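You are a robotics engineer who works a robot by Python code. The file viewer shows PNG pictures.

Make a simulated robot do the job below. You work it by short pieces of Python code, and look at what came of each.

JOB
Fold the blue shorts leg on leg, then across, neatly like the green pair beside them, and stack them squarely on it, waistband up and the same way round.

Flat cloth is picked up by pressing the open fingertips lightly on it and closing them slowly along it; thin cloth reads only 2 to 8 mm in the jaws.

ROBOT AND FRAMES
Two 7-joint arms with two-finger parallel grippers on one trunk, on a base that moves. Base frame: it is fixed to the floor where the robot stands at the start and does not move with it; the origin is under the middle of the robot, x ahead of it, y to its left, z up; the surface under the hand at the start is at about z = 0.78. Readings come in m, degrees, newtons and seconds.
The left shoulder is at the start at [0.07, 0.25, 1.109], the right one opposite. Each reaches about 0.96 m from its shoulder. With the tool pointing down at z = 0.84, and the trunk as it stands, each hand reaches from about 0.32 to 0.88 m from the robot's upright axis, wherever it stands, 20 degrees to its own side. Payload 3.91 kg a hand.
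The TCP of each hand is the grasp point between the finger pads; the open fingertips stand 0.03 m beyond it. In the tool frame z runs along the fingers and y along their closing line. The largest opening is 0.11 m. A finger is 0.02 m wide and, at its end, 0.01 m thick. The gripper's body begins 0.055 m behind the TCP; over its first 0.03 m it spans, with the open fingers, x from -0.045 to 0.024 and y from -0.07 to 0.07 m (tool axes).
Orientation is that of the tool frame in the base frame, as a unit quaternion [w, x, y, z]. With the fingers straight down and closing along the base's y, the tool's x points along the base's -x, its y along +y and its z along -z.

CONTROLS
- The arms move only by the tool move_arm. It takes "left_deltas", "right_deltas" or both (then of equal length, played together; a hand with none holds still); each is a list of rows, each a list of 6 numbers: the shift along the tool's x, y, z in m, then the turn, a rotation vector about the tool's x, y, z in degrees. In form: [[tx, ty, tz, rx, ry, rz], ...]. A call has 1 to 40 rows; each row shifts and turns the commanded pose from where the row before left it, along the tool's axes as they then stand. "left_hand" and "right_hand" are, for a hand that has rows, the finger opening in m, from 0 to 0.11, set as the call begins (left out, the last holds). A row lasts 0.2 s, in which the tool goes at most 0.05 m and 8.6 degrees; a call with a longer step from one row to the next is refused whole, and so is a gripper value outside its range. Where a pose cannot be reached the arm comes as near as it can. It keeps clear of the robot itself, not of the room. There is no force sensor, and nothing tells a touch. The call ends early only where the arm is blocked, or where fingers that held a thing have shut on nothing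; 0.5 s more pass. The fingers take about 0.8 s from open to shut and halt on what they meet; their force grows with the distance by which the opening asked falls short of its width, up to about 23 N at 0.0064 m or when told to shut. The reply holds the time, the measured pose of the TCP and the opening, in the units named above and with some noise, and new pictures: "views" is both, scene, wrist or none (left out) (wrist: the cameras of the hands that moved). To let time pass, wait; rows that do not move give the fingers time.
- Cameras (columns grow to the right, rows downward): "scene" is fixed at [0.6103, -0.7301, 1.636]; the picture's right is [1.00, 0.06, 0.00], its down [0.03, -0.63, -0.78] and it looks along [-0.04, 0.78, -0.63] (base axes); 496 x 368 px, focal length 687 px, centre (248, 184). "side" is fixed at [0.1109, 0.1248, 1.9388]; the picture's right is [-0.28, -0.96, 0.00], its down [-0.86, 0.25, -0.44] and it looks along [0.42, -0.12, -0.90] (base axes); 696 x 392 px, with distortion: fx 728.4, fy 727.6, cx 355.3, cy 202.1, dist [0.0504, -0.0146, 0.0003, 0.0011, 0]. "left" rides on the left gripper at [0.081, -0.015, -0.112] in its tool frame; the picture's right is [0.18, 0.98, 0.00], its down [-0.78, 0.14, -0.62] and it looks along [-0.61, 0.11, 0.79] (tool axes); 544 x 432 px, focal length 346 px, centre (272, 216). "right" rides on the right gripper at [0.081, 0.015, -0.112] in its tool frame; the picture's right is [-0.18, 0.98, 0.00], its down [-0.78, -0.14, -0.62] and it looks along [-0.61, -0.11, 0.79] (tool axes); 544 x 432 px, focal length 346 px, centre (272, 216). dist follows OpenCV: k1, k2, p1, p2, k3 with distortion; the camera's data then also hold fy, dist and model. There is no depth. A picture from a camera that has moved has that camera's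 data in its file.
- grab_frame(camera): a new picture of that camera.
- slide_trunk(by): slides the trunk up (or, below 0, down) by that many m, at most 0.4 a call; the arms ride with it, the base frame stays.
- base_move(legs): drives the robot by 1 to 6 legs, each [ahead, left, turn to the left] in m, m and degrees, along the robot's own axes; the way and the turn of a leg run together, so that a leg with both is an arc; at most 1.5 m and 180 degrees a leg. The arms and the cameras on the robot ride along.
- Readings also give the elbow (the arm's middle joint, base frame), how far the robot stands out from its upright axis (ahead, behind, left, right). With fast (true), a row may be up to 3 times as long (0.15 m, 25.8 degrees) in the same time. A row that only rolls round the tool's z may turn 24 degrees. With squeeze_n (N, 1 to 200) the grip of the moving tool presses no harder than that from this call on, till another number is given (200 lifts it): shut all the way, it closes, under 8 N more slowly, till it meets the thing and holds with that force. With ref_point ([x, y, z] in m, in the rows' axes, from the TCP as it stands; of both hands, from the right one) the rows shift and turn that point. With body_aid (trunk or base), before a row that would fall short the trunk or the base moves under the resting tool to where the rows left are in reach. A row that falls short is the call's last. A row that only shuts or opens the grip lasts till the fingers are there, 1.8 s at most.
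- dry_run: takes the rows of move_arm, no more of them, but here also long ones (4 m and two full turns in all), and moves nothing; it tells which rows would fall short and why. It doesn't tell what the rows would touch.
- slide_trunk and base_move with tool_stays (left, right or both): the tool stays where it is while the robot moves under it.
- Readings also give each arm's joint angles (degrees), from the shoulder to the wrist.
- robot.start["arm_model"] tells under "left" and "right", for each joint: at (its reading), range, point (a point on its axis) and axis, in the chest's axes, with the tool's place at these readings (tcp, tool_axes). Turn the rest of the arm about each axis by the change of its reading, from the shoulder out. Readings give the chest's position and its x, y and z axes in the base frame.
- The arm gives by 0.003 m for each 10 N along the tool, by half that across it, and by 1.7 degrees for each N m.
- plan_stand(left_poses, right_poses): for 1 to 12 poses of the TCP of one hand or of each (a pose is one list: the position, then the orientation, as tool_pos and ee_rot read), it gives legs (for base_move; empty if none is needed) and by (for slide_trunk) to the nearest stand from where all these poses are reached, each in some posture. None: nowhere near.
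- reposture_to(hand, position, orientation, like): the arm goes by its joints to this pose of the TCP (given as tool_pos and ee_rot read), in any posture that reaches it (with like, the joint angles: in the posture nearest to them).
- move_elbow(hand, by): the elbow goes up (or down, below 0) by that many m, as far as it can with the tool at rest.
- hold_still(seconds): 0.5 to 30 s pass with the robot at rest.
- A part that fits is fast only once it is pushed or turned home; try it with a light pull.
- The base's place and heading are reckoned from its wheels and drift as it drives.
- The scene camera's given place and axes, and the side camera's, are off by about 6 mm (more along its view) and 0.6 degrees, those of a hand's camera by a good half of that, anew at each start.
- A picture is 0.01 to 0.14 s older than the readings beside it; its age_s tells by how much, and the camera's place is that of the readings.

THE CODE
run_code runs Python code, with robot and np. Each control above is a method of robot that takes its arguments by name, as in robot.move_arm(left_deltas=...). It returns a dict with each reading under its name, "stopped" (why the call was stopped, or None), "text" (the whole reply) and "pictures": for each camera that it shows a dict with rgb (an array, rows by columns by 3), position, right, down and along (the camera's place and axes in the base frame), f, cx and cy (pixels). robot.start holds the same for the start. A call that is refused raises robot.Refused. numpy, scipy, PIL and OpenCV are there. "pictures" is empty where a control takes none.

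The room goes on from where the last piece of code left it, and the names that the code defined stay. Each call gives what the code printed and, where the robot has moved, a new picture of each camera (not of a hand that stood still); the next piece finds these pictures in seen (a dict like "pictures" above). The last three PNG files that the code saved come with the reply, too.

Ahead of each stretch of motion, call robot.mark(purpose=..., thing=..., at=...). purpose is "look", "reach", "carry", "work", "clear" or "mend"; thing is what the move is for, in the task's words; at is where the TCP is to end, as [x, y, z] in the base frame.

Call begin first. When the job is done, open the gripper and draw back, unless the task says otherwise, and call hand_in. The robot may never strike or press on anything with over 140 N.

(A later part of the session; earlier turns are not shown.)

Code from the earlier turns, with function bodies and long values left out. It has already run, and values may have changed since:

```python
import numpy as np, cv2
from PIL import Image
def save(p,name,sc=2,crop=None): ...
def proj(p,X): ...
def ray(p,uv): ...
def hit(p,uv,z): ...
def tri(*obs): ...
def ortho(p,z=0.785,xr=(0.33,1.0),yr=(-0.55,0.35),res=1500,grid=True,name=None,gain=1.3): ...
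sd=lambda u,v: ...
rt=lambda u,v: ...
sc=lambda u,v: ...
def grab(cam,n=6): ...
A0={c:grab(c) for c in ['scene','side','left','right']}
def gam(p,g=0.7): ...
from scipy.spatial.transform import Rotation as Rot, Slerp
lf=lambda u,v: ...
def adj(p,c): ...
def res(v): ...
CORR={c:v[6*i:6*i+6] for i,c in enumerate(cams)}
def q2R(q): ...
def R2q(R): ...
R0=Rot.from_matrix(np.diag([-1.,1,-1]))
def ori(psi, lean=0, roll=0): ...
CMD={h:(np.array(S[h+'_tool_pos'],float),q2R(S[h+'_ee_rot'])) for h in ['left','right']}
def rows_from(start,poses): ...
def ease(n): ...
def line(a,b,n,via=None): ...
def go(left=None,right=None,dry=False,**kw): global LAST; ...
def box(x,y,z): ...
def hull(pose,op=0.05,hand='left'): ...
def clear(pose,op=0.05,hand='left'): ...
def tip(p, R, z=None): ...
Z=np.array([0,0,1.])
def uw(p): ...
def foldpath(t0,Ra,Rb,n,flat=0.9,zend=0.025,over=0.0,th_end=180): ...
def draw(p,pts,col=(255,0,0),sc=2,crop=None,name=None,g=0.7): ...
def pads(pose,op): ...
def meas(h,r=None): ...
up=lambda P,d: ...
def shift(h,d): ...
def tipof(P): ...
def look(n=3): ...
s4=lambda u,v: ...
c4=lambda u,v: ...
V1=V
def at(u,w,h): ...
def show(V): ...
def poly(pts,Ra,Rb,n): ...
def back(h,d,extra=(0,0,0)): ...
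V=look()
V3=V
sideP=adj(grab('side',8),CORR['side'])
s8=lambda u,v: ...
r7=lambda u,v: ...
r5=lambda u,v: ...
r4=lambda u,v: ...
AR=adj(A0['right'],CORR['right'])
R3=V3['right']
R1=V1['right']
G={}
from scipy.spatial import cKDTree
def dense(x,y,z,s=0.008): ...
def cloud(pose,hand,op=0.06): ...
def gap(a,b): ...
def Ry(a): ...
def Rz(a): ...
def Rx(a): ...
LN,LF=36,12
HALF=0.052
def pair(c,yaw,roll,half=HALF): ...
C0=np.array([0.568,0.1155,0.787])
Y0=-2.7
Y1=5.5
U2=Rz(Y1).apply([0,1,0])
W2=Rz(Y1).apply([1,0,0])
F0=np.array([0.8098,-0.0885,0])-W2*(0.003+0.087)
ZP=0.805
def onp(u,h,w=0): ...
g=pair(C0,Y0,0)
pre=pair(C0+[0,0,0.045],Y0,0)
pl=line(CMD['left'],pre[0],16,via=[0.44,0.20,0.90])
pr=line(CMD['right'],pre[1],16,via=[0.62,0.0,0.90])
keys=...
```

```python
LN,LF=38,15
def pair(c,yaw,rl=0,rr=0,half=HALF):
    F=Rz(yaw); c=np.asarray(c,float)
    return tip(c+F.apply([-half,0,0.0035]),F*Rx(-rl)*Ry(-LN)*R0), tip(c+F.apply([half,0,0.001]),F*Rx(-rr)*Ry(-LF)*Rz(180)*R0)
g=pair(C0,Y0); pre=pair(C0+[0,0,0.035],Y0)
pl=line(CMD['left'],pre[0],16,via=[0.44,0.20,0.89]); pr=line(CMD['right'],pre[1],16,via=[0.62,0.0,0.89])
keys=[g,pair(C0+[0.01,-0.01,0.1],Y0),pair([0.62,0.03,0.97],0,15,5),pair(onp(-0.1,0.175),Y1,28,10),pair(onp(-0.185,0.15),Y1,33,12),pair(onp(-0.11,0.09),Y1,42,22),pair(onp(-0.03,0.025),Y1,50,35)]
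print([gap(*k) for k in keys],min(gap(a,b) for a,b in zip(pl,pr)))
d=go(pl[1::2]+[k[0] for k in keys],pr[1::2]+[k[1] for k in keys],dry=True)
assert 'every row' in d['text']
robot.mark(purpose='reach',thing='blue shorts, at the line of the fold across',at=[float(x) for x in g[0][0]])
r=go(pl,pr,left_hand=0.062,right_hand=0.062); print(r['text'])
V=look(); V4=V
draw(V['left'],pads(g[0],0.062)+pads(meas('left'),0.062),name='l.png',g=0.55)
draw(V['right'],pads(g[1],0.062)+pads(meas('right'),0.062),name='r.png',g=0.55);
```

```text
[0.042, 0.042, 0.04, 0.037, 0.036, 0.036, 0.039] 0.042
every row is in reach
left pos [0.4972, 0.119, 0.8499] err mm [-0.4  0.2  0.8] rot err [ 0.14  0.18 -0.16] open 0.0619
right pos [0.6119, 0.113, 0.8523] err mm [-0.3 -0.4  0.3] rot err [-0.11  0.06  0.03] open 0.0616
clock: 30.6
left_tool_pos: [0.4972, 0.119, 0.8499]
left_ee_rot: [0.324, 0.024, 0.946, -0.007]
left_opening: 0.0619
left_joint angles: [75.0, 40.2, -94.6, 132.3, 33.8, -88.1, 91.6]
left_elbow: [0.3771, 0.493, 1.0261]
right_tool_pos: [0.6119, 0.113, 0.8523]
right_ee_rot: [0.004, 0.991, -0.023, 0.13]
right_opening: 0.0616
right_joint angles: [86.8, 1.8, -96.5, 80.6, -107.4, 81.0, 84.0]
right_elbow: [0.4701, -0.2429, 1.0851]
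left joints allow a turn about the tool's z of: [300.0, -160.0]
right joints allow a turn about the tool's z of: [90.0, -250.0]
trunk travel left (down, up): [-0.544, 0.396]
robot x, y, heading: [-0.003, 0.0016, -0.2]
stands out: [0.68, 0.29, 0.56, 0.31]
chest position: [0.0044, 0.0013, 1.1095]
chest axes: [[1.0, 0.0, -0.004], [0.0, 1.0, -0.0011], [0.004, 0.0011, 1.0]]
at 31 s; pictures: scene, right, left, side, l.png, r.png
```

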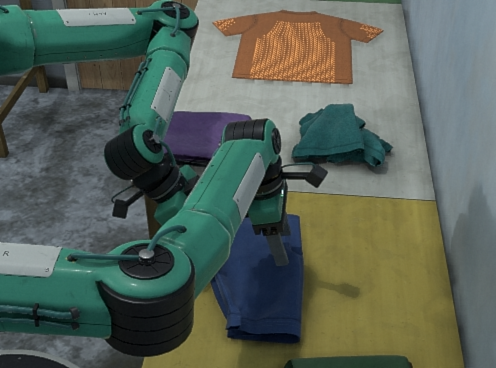

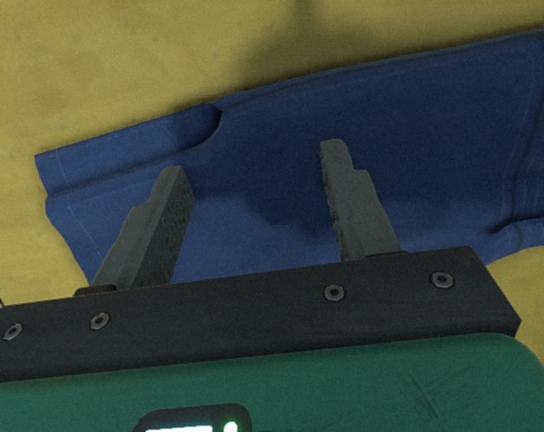

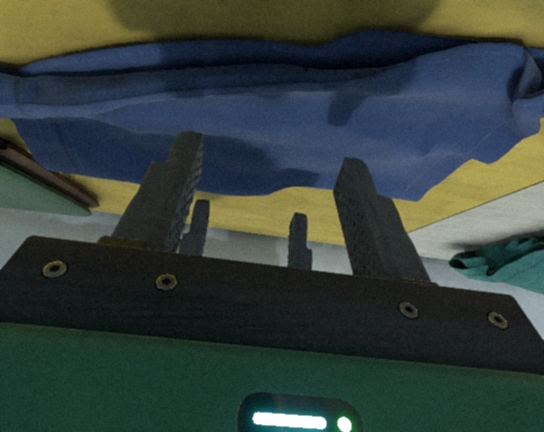

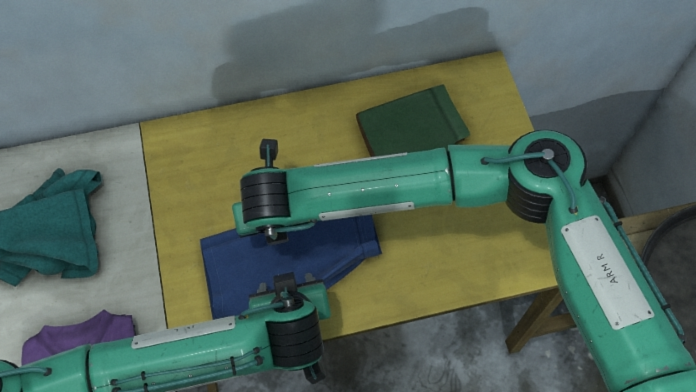

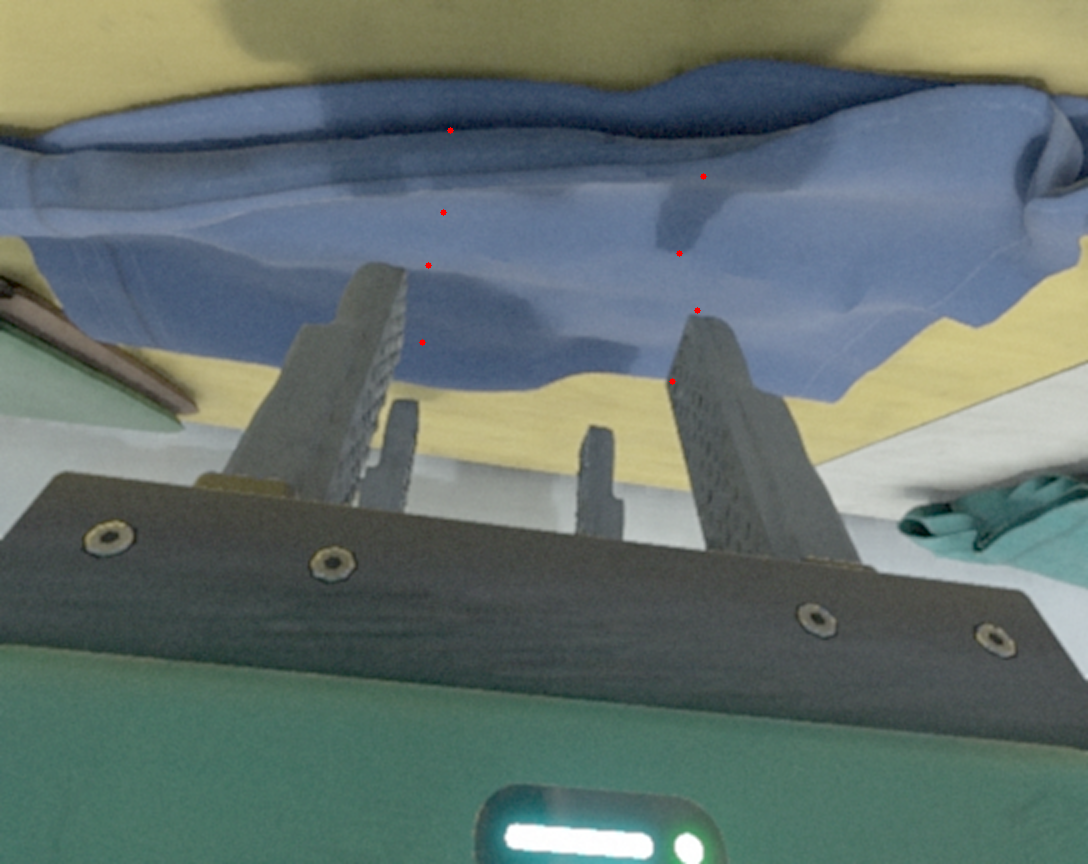

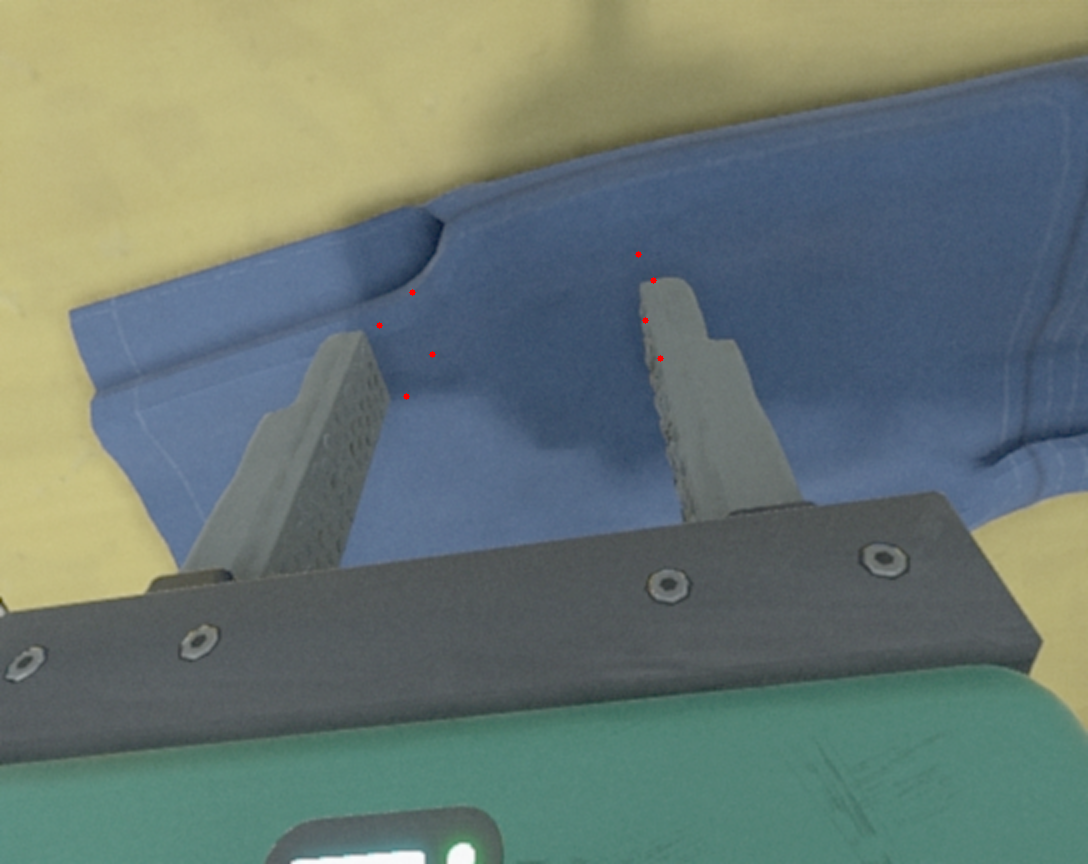

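```python
C0=np.array([0.571,0.1145,0.787])
g=pair(C0,Y0)
a=line(CMD['left'],up(g[0],-0.002),6,via=g[0][0]+[0.016,0,0.012]); b=line(CMD['right'],up(g[1],-0.001),6)
r=go(a,b)
V=look()
def hands(V,name='h.png'):
    a=cv2.resize(gam(V['left'],0.55)[0:270],None,fx=2,fy=2,interpolation=cv2.INTER_CUBIC)
    b=cv2.resize(gam(V['right'],0.55)[0:270],None,fx=2,fy=2,interpolation=cv2.INTER_CUBIC)
    Image.fromarray(np.vstack([a,b])).save(name)
hands(V)
```

```text
left pos [0.5006, 0.1179, 0.8141] err mm [-0.   0.1  2. ] rot err [0.03 0.04 0.16] open 0.0619
right pos [0.6144, 0.112, 0.8177] err mm [-0.8 -0.4  1.7] rot err [-0.01 -0.06  0.16] open 0.0616
at 32 s; pictures: scene, right, left, side, h.png
```

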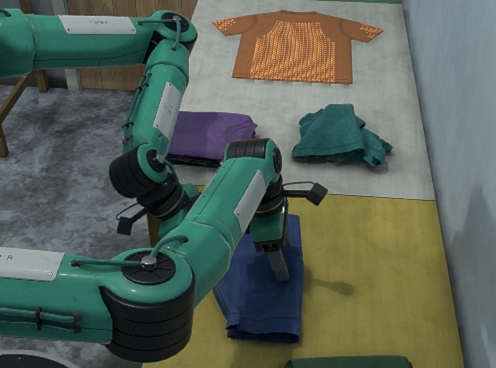

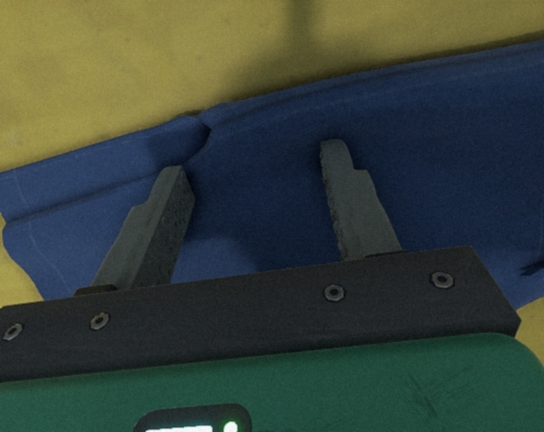

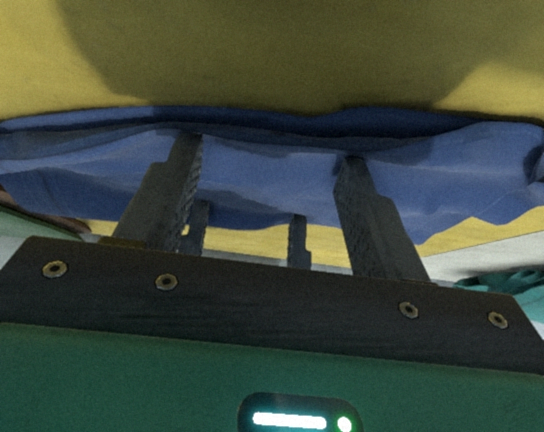

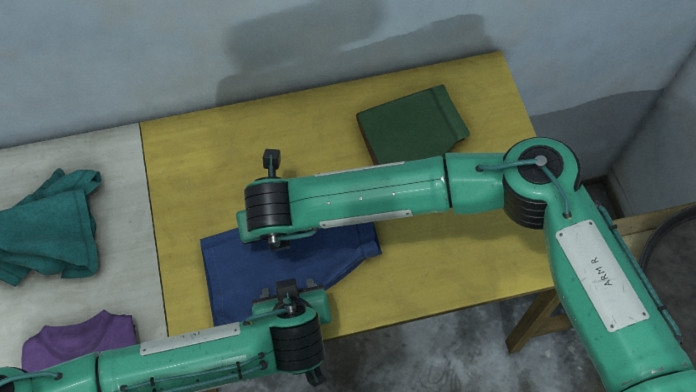

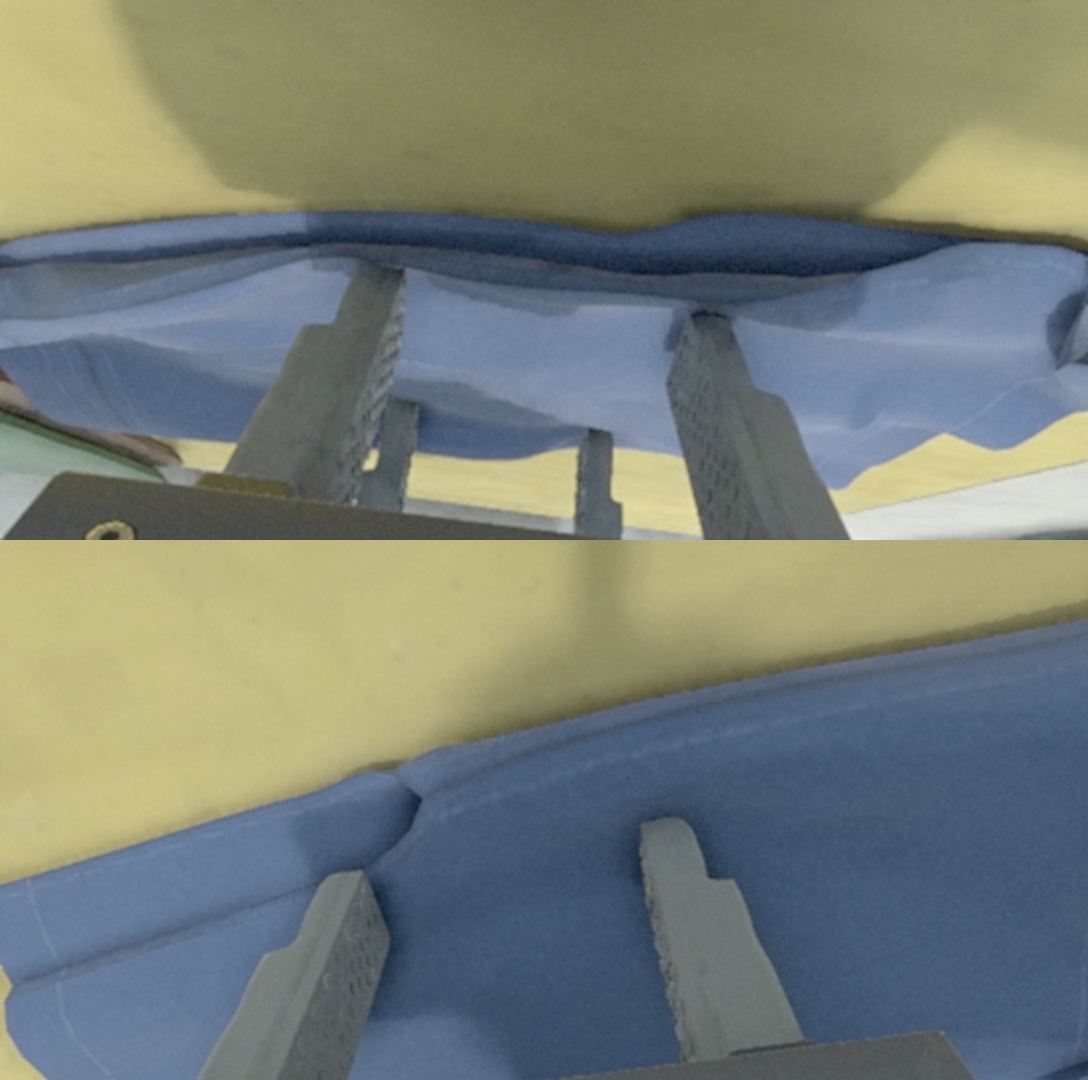

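```python
r=go([shift('left',[0,0,-0.001])],[shift('right',[0,0,-0.001])],left_hand=0.05,right_hand=0.05)
r=go([CMD['left']],[CMD['right']],left_hand=0.037,right_hand=0.037)
V=look(); hands(V)
```

```text
left pos [0.5002, 0.1176, 0.8137] err mm [-0.4 -0.2  2.6] rot err [ 0.16 -0.32  0.09] open 0.0497
right pos [0.6146, 0.1121, 0.8172] err mm [-0.6 -0.3  2.2] rot err [ 0.1  -0.06  0.17] open 0.0493
left pos [0.5001, 0.1179, 0.8137] err mm [-0.5  0.1  2.6] rot err [ 0.06 -0.07  0.05] open 0.0367
right pos [0.6148, 0.1116, 0.8173] err mm [-0.4 -0.8  2.3] rot err [0.22 0.05 0.18] open 0.0364
at 34 s; pictures: scene, right, left, side, h.png
```

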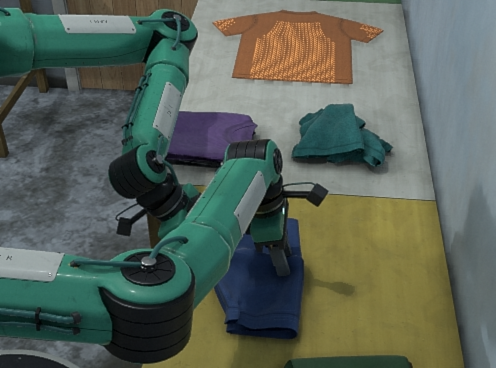

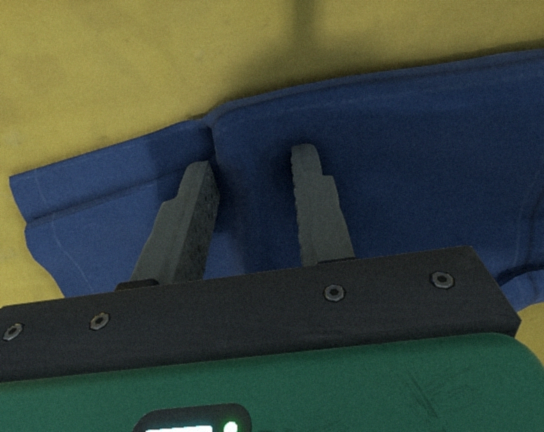

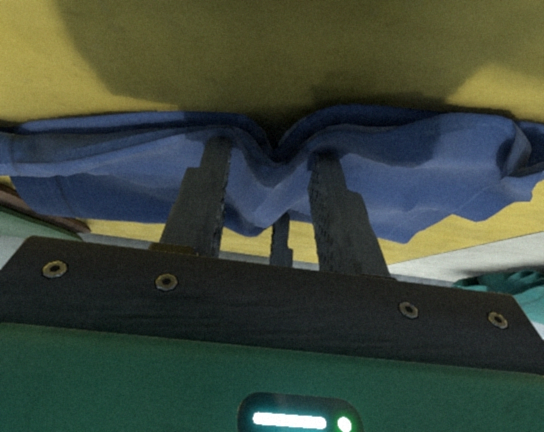

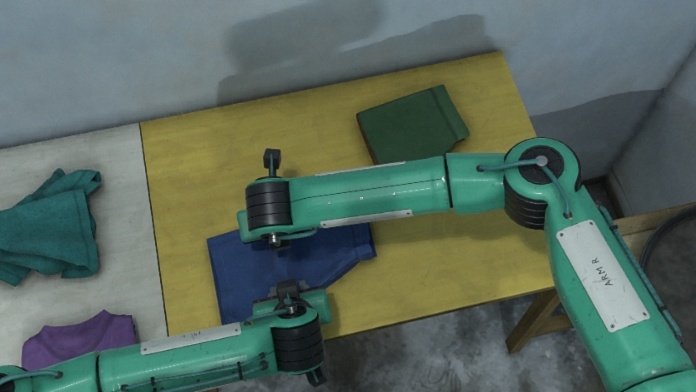

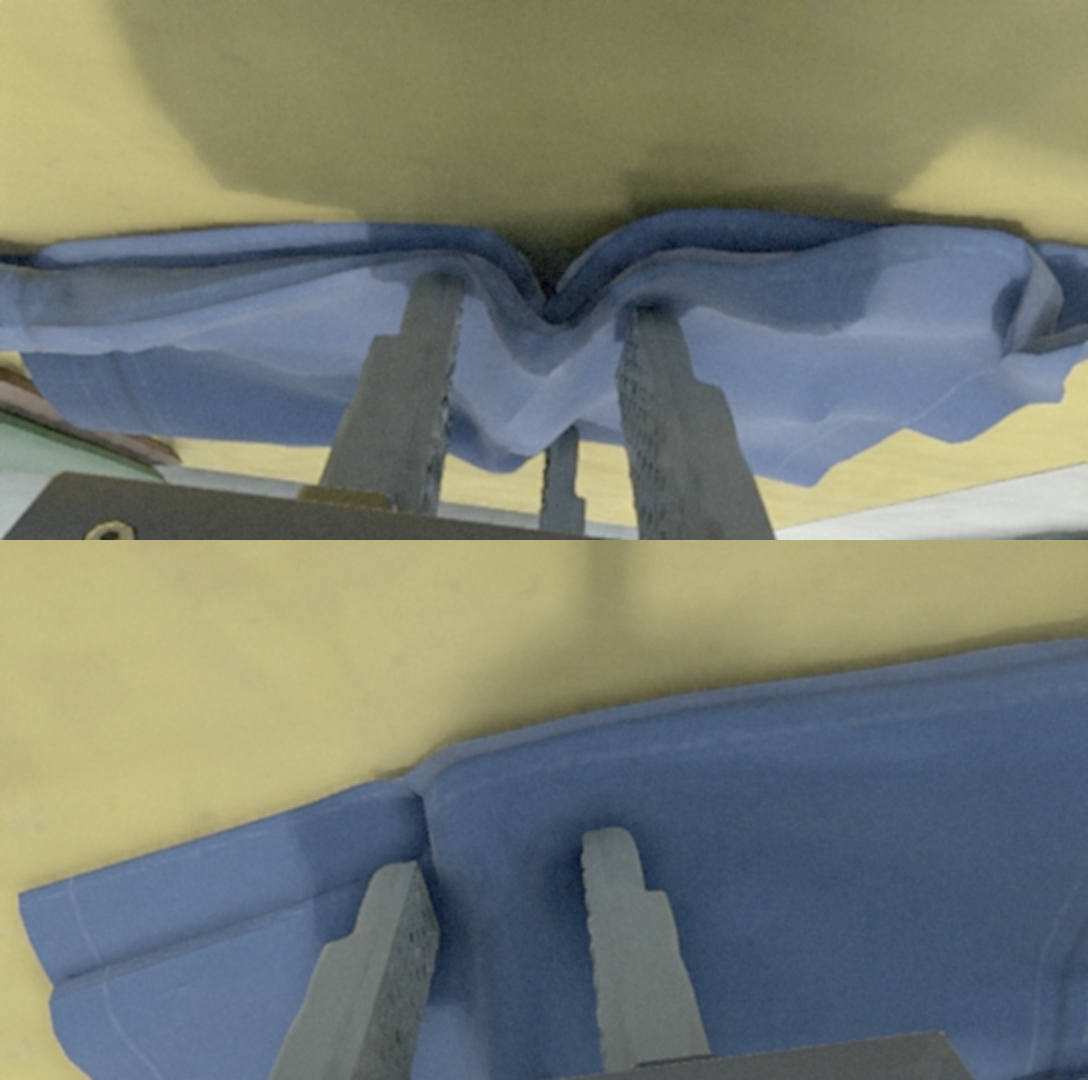

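```python
r=go([CMD['left']],[CMD['right']],left_hand=0.024,right_hand=0.024)
r=go([CMD['left']]*2,[CMD['right']]*2,left_hand=0.0,right_hand=0.0)
V=look(); hands(V)
```

```text
left pos [0.4999, 0.118, 0.8139] err mm [-0.7  0.2  2.8] rot err [-0.1  -0.53  0.13] open 0.023
right pos [0.6146, 0.1114, 0.8175] err mm [-0.6 -1.   2.5] rot err [ 0.01 -0.17 -0.07] open 0.0234
left pos [0.4998, 0.1182, 0.8143] err mm [-0.8  0.4  3.2] rot err [-0.2  -0.42  0.09] open 0.0094
right pos [0.6146, 0.1118, 0.8176] err mm [-0.6 -0.6  2.6] rot err [ 0.   -0.06  0.04] open 0.0079
at 37 s; pictures: scene, right, left, side, h.png
```

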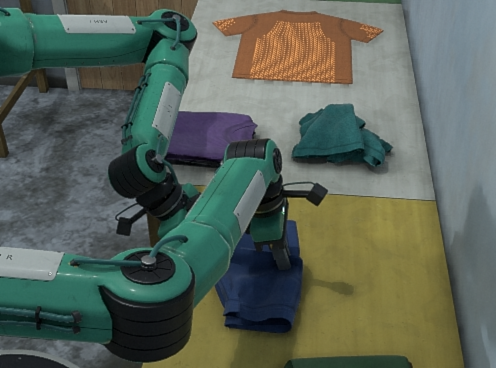

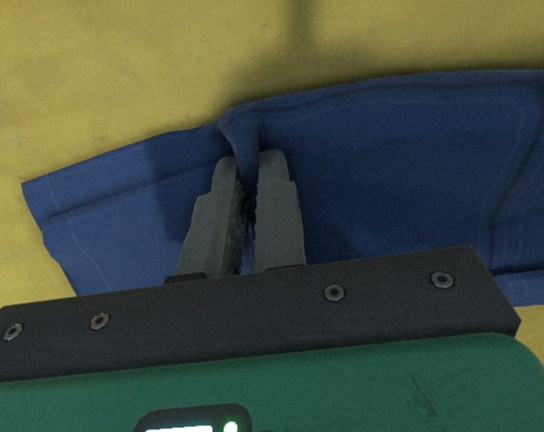

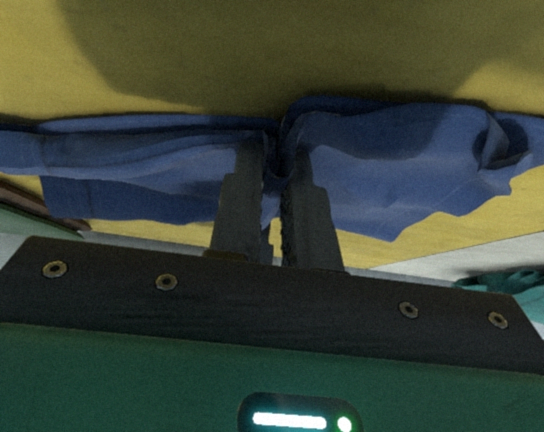

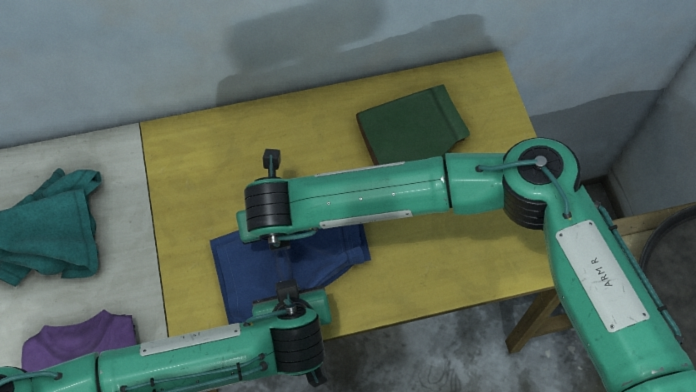

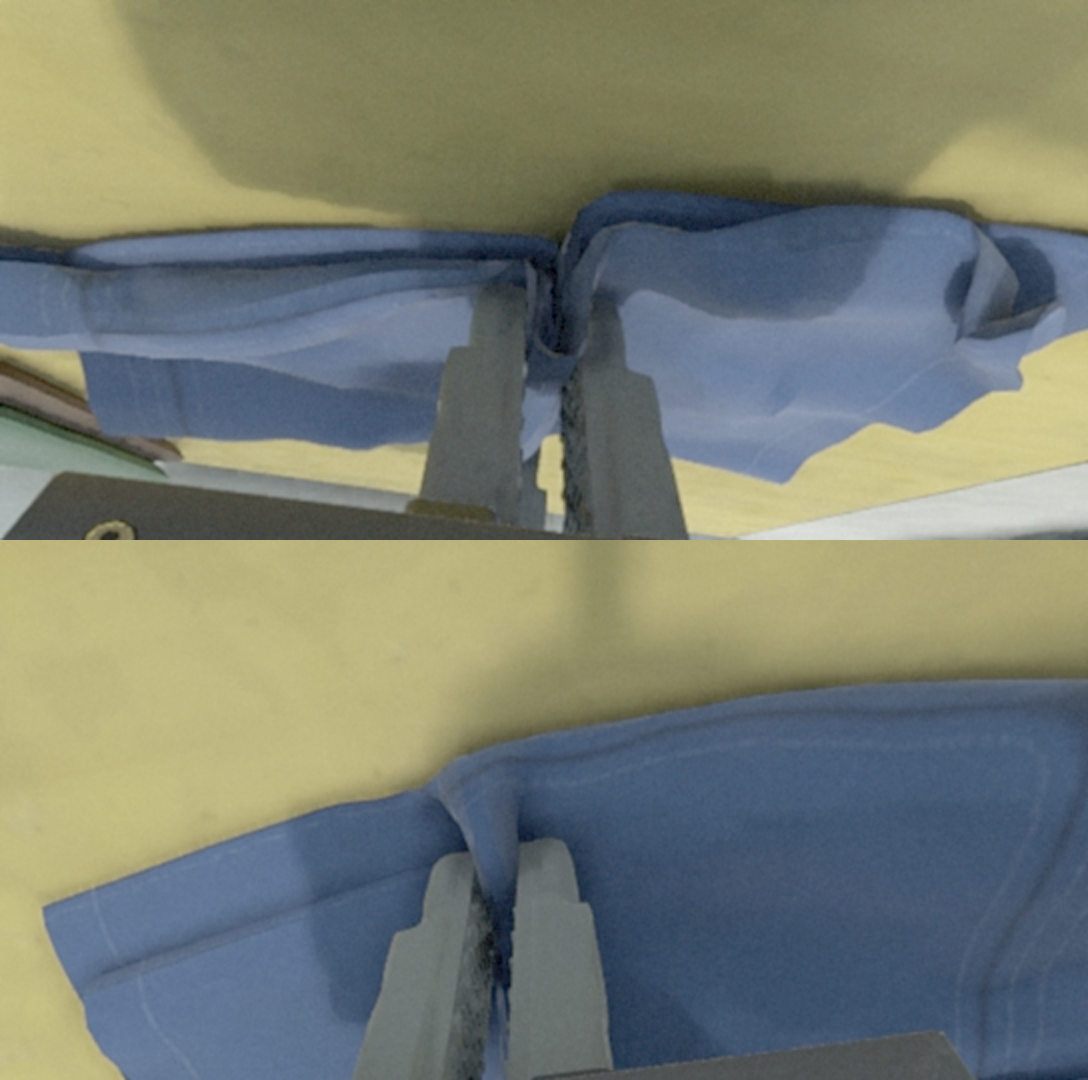

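```python
def pairpath(keys,n):
    # keys: rows of x,y,z,yaw,roll_left,roll_right ; smooth path through them
    from scipy.interpolate import PchipInterpolator
    K=np.array(keys,float); d=np.r_[0,np.cumsum(np.linalg.norm(np.diff(K[:,:3],axis=0),axis=1))]; d/=d[-1]
    f=PchipInterpolator(d,K); P=[pair(k[:3],*k[3:]) for k in f(np.clip(ease(n),0,1))]
    return [p[0] for p in P],[p[1] for p in P]
K0=[*C0,Y0,0,0]; K1=[C0[0]+0.002,C0[1]-0.004,0.87,Y0,0,0]; K2=[0.59,0.08,0.972,-1.5,8,3]
a,b=pairpath([K0,K1,K2],13)
robot.mark(purpose='work',thing='fold the blue shorts across',at=[float(x) for x in a[-1][0]])
r=go(a,b)
V=look(); hands(V); save(gam(V['scene']),'c.png',4,(150,110,420,368)); save(gam(V['side']),'s.png',4,(160,110,460,380))
```

```text
left pos [0.519, 0.0851, 1.0] err mm [-0.6 -0.   1.1] rot err [-0.01 -0.02  0.08] open 0.009
right pos [0.6337, 0.0791, 1.0027] err mm [-0.6 -1.3  0.8] rot err [ 0.19  0.01 -0.03] open 0.0076
at 40 s; pictures: scene, right, left, side, h.png, c.png, s.png
```

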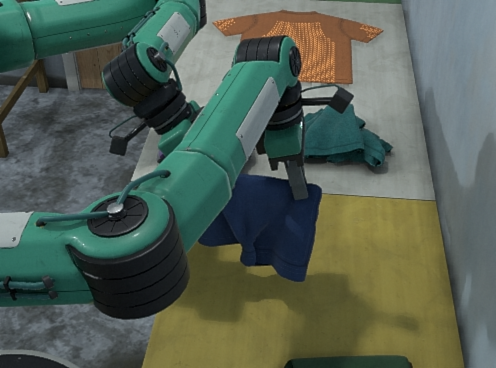

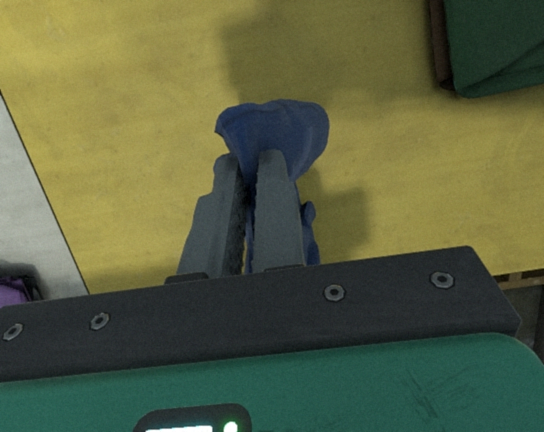

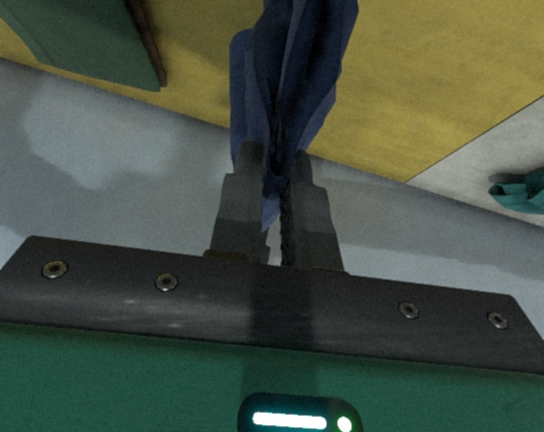

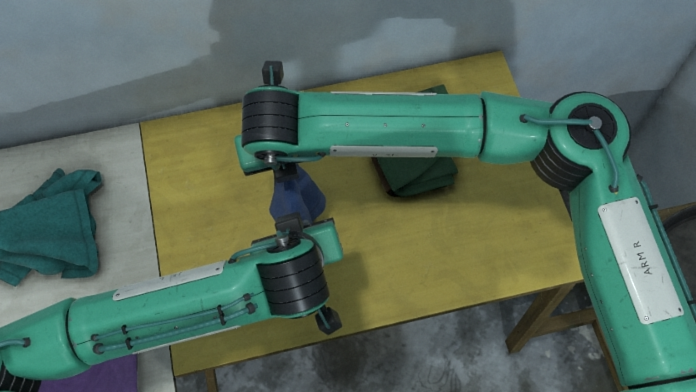

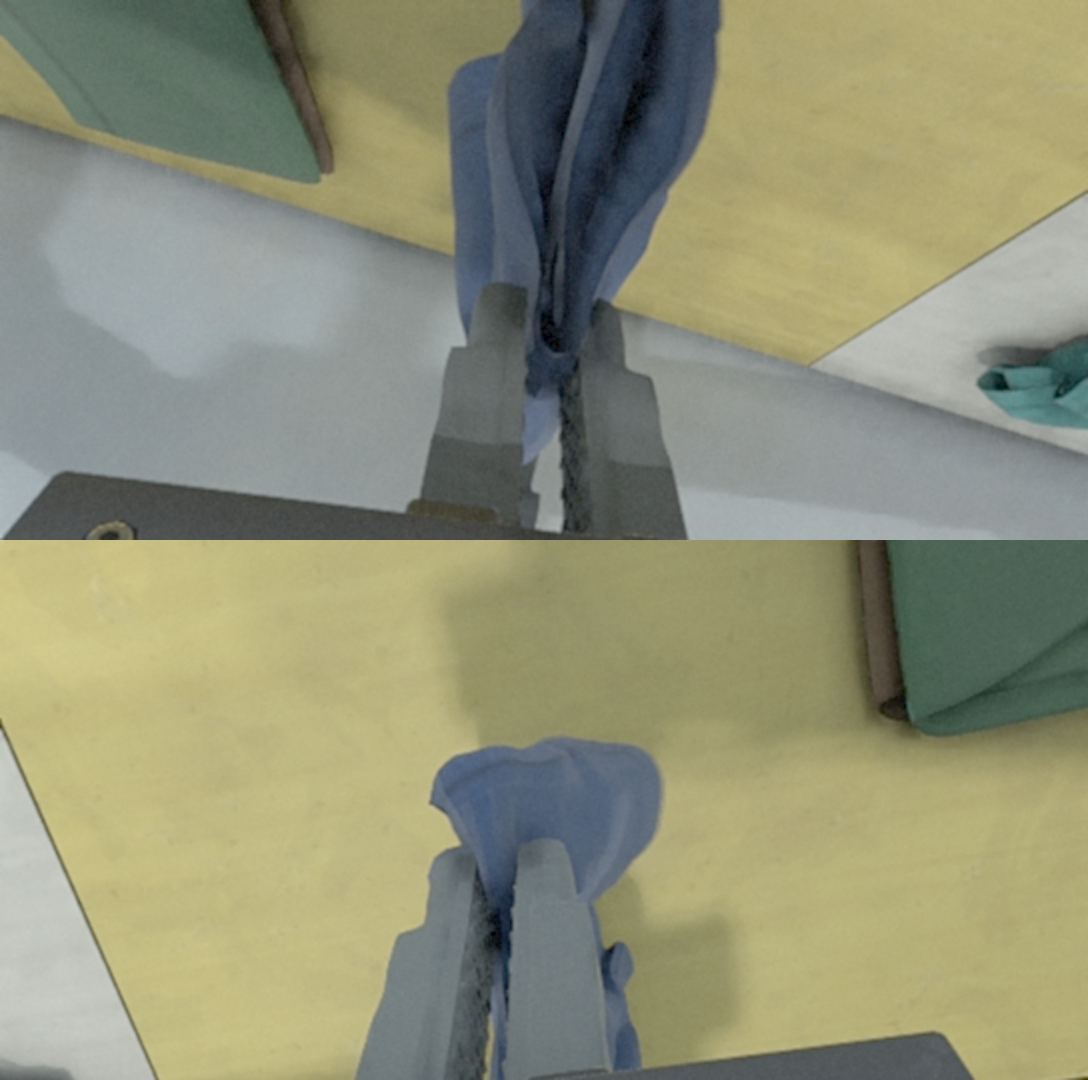

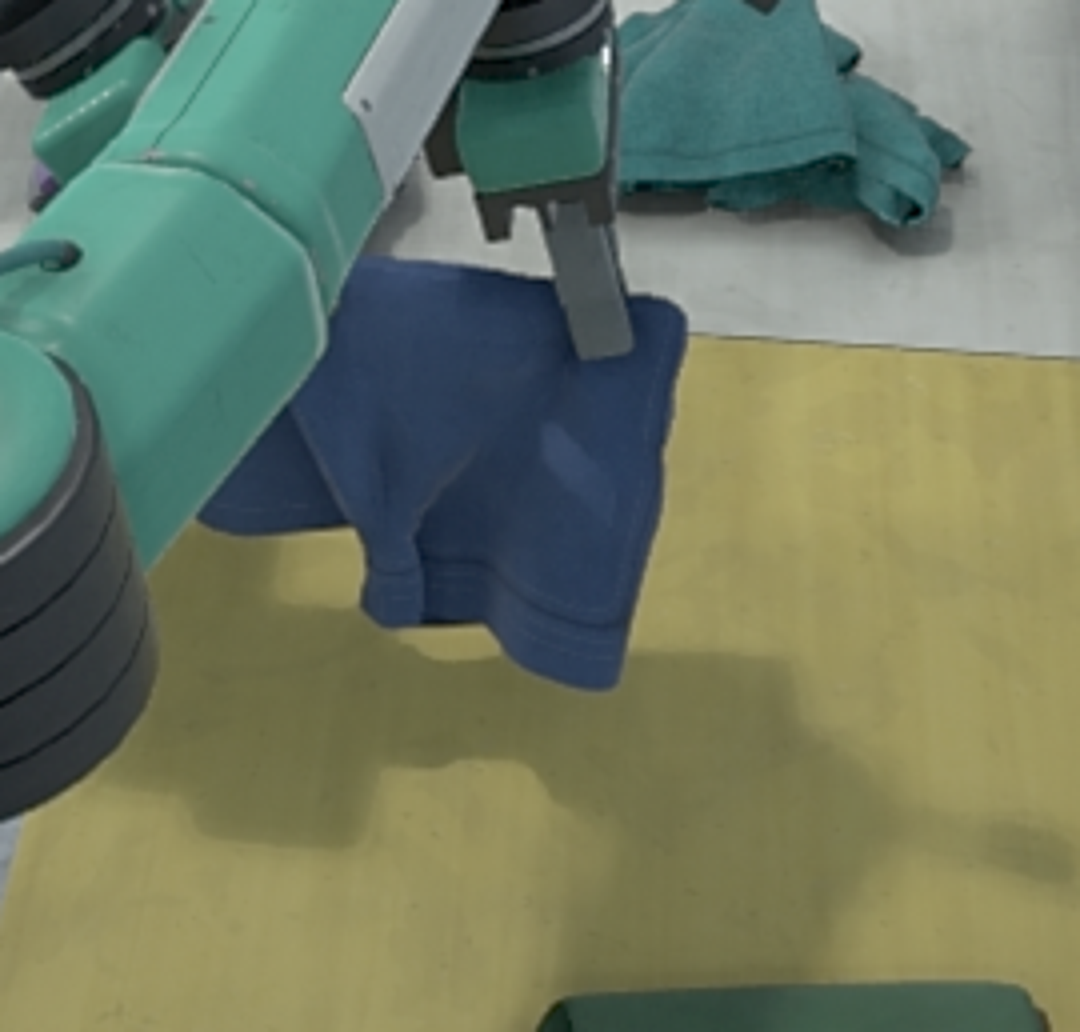

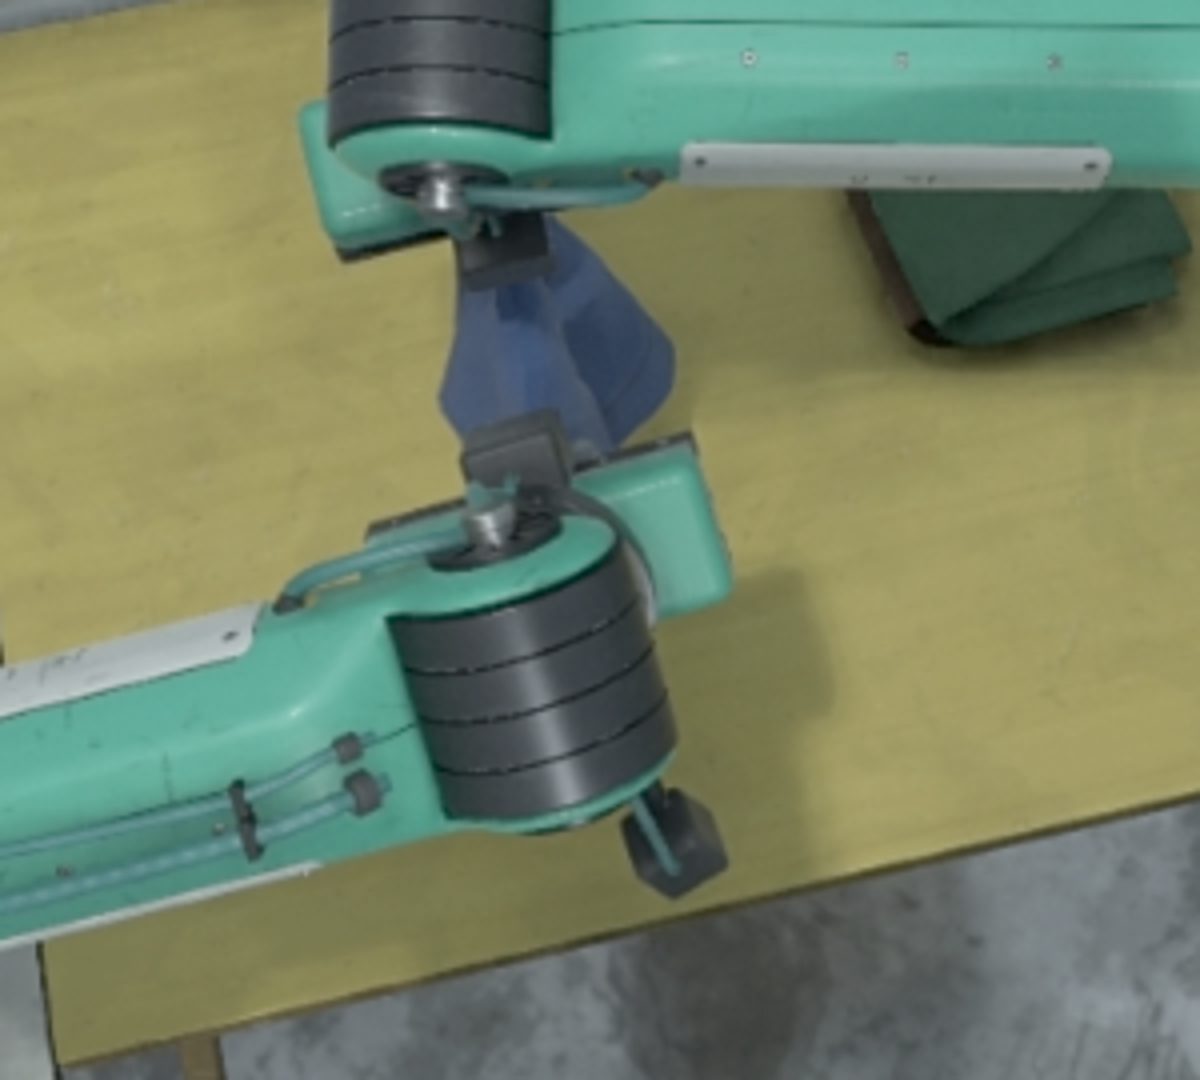

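```python
V5=V
c4=lambda u,v:np.array([150+u/4,110+v/4])-0.375
s4=lambda u,v:np.array([160+u/4,110+v/4])-0.375
hl=lambda u,v:np.array([u/2,v/2])-0.25
hr=lambda u,v:np.array([u/2,(v-540)/2])-0.25
print('tips',tipof(meas('left')),tipof(meas('right')))
print('waist far bottom',tri((V['scene'],c4(612,686)),(V['side'],s4(674,360)),(V['left'],hl(470,62))))
print('waist far bottom',tri((V['scene'],c4(612,686)),(V['left'],hl(470,62))))
print('waist near bottom',tri((V['scene'],c4(400,627)),(V['right'],hr(622,950))))
def hity(p,uv,y): d=ray(p,uv); return (p['position']+d*(y-p['position'][1])/d[1]).round(4)
print('top far',hity(V['scene'],c4(685,312),0.08),'ridge mid',hity(V['scene'],c4(450,262),0.082),'finger',hity(V['scene'],c4(607,356),0.066))
print('hem near',hity(V['scene'],c4(197,518),0.09))
for k in ['left','right']:
    ortho(V[k],z=0.80,name='o_%s.png'%k,xr=(0.5,0.92),yr=(-0.32,0.15),res=2000,gain=1.6)
```

```text
tips [0.53739199 0.08135041 0.97659753] [0.64141608 0.07747565 0.97375482]
waist far bottom (array([0.6435, 0.0186, 0.8282]), [[-5.1, 4.8], [-3.7, -1.7], [-1.1, 7.2]])
waist far bottom (array([0.6466, 0.0223, 0.8267]), [[-3.2, 3.8], [3.4, 9.7]])
waist near bottom (array([0.5652, 0.0518, 0.8334]), [[-0.1, -0.0], [0.0, -0.2]])
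top far [0.6713 0.08   0.9811] ridge mid [0.5818 0.082  0.9991] finger [0.6424 0.066  0.9695]
hem near [0.4787 0.09   0.8527]
at 40 s; pictures: o_left.png, o_right.png
```

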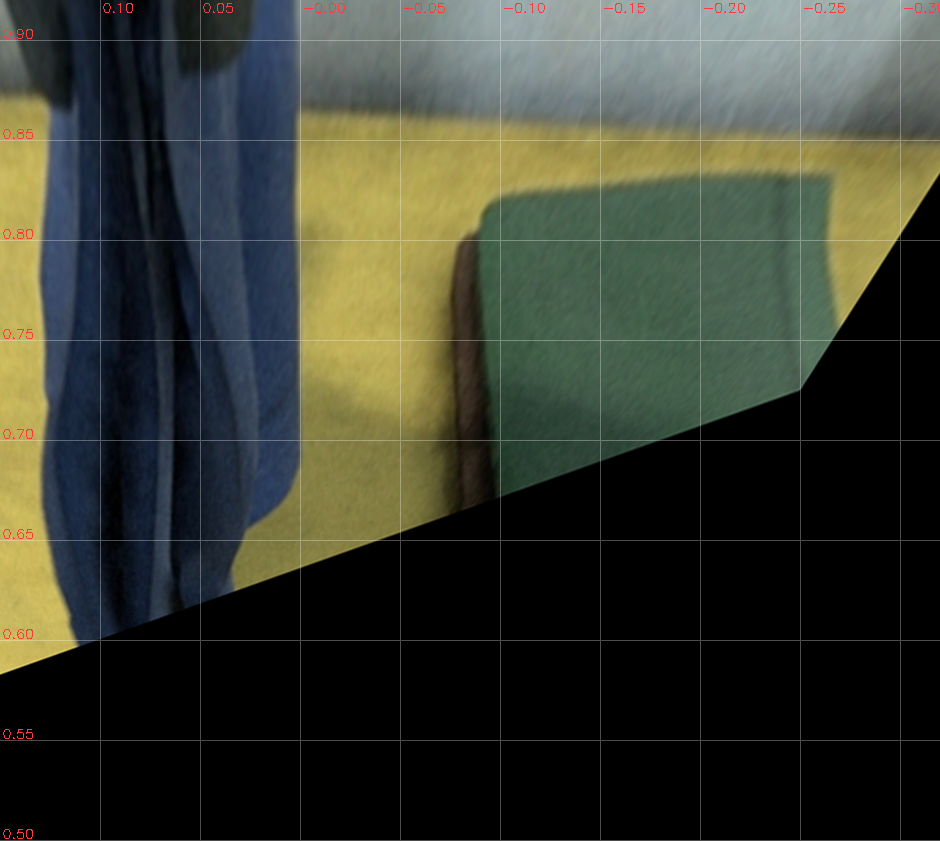

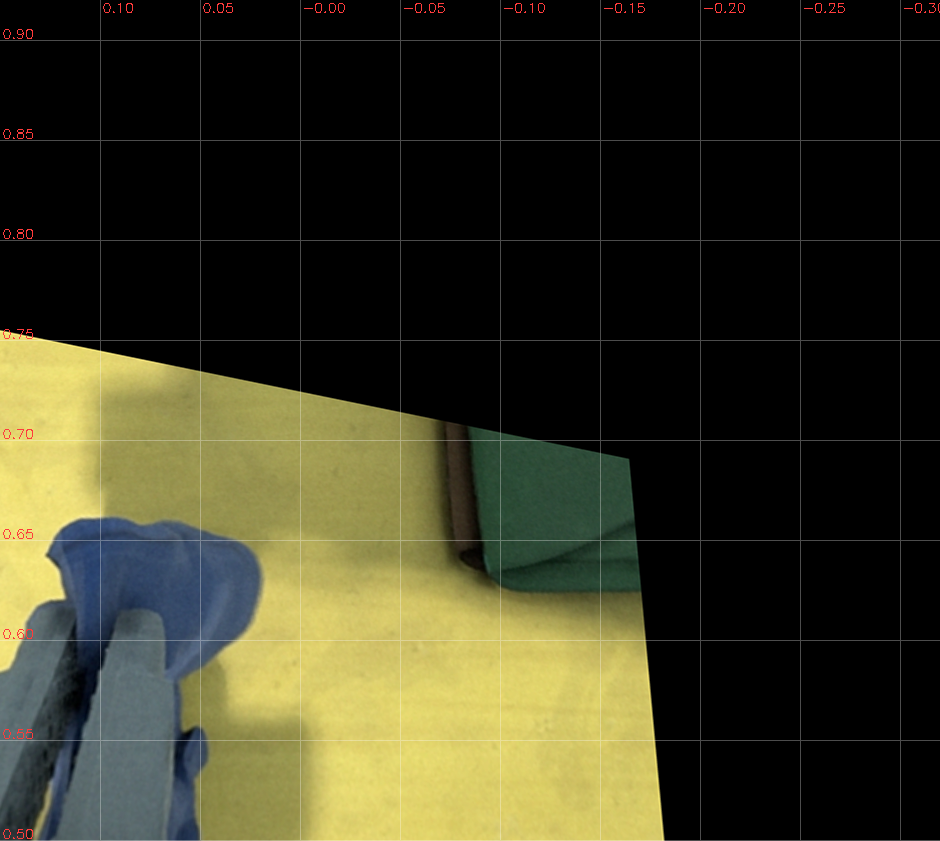

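```python
def pair(c,yaw,rl=0,rr=0,k=0,half=HALF):
    # k 0..1 : the far hand takes up the droop of the far edge
    F=Rz(yaw); c=np.asarray(c,float); dn=F*Rx(-rr)
    return (tip(c+F.apply([-half,0,0.0035]),F*Rx(-rl)*Ry(-(LN+3*k))*R0),
            tip(c+F.apply([half+0.002*k,0,0.001])+dn.apply([0,0,0.006*k]),dn*Ry(-(LF+7*k))*Rz(180)*R0))
ZP=0.804; WO=0.004
K2=K2[:6]+[0]
K3=[*onp(0.02,0.18,-0.02),3,18,8,0.7]
K4=[*onp(-0.11,0.172,WO),Y1,26,13,1]
K5=[*onp(-0.152,0.15,WO),Y1,30,16,1]
K6=[*onp(-0.105,0.092,WO),Y1,40,26,1]
K7=[*onp(-0.038,0.026,WO),Y1,50,38,1]
a,b=pairpath([K2,K3,K4,K5],18); a2,b2=pairpath([K5,K6,K7],10)
print(min(gap(x,y) for x,y in zip(a+a2,b+b2)),min(min(v[0] for v in clear(y,0.01,'right').values()) for y in b+b2),clear(a2[-1],0.03))
d=go(a+a2,b+b2,dry=True); assert 'every row' in d['text']
robot.mark(purpose='carry',thing='folded blue shorts onto the green pair',at=[float(x) for x in a2[-1][0]])
r=go(a,b); print(r['right_elbow'],r['left_elbow'])
V=look(); hands(V); save(gam(V['scene']),'c.png',4,(200,150,496,368)); save(gam(V['side']),'s.png',4,(280,20,580,290))
```

```text
0.03 0.052 {'tips': (0.209, 0.031), 'fing': (0.236, 0.041), 'body': (0.243, 0.032), 'wrist': (0.289, 0.08), 'cam': (0.347, 0.067)}
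every row is in reach
left pos [0.666, -0.2445, 0.9765] err mm [-0.3 -0.9 -0.6] rot err [ 0.34 -0.08  0.15] open 0.009
right pos [0.7801, -0.236, 0.9884] err mm [-0.3 -1.3  0.9] rot err [ 0.08 -0.33 -0.08] open 0.0076
[0.42, -0.4379, 1.162] [0.4599, 0.1759, 1.0579]
at 48 s; pictures: scene, right, left, side, h.png, c.png, s.png
```

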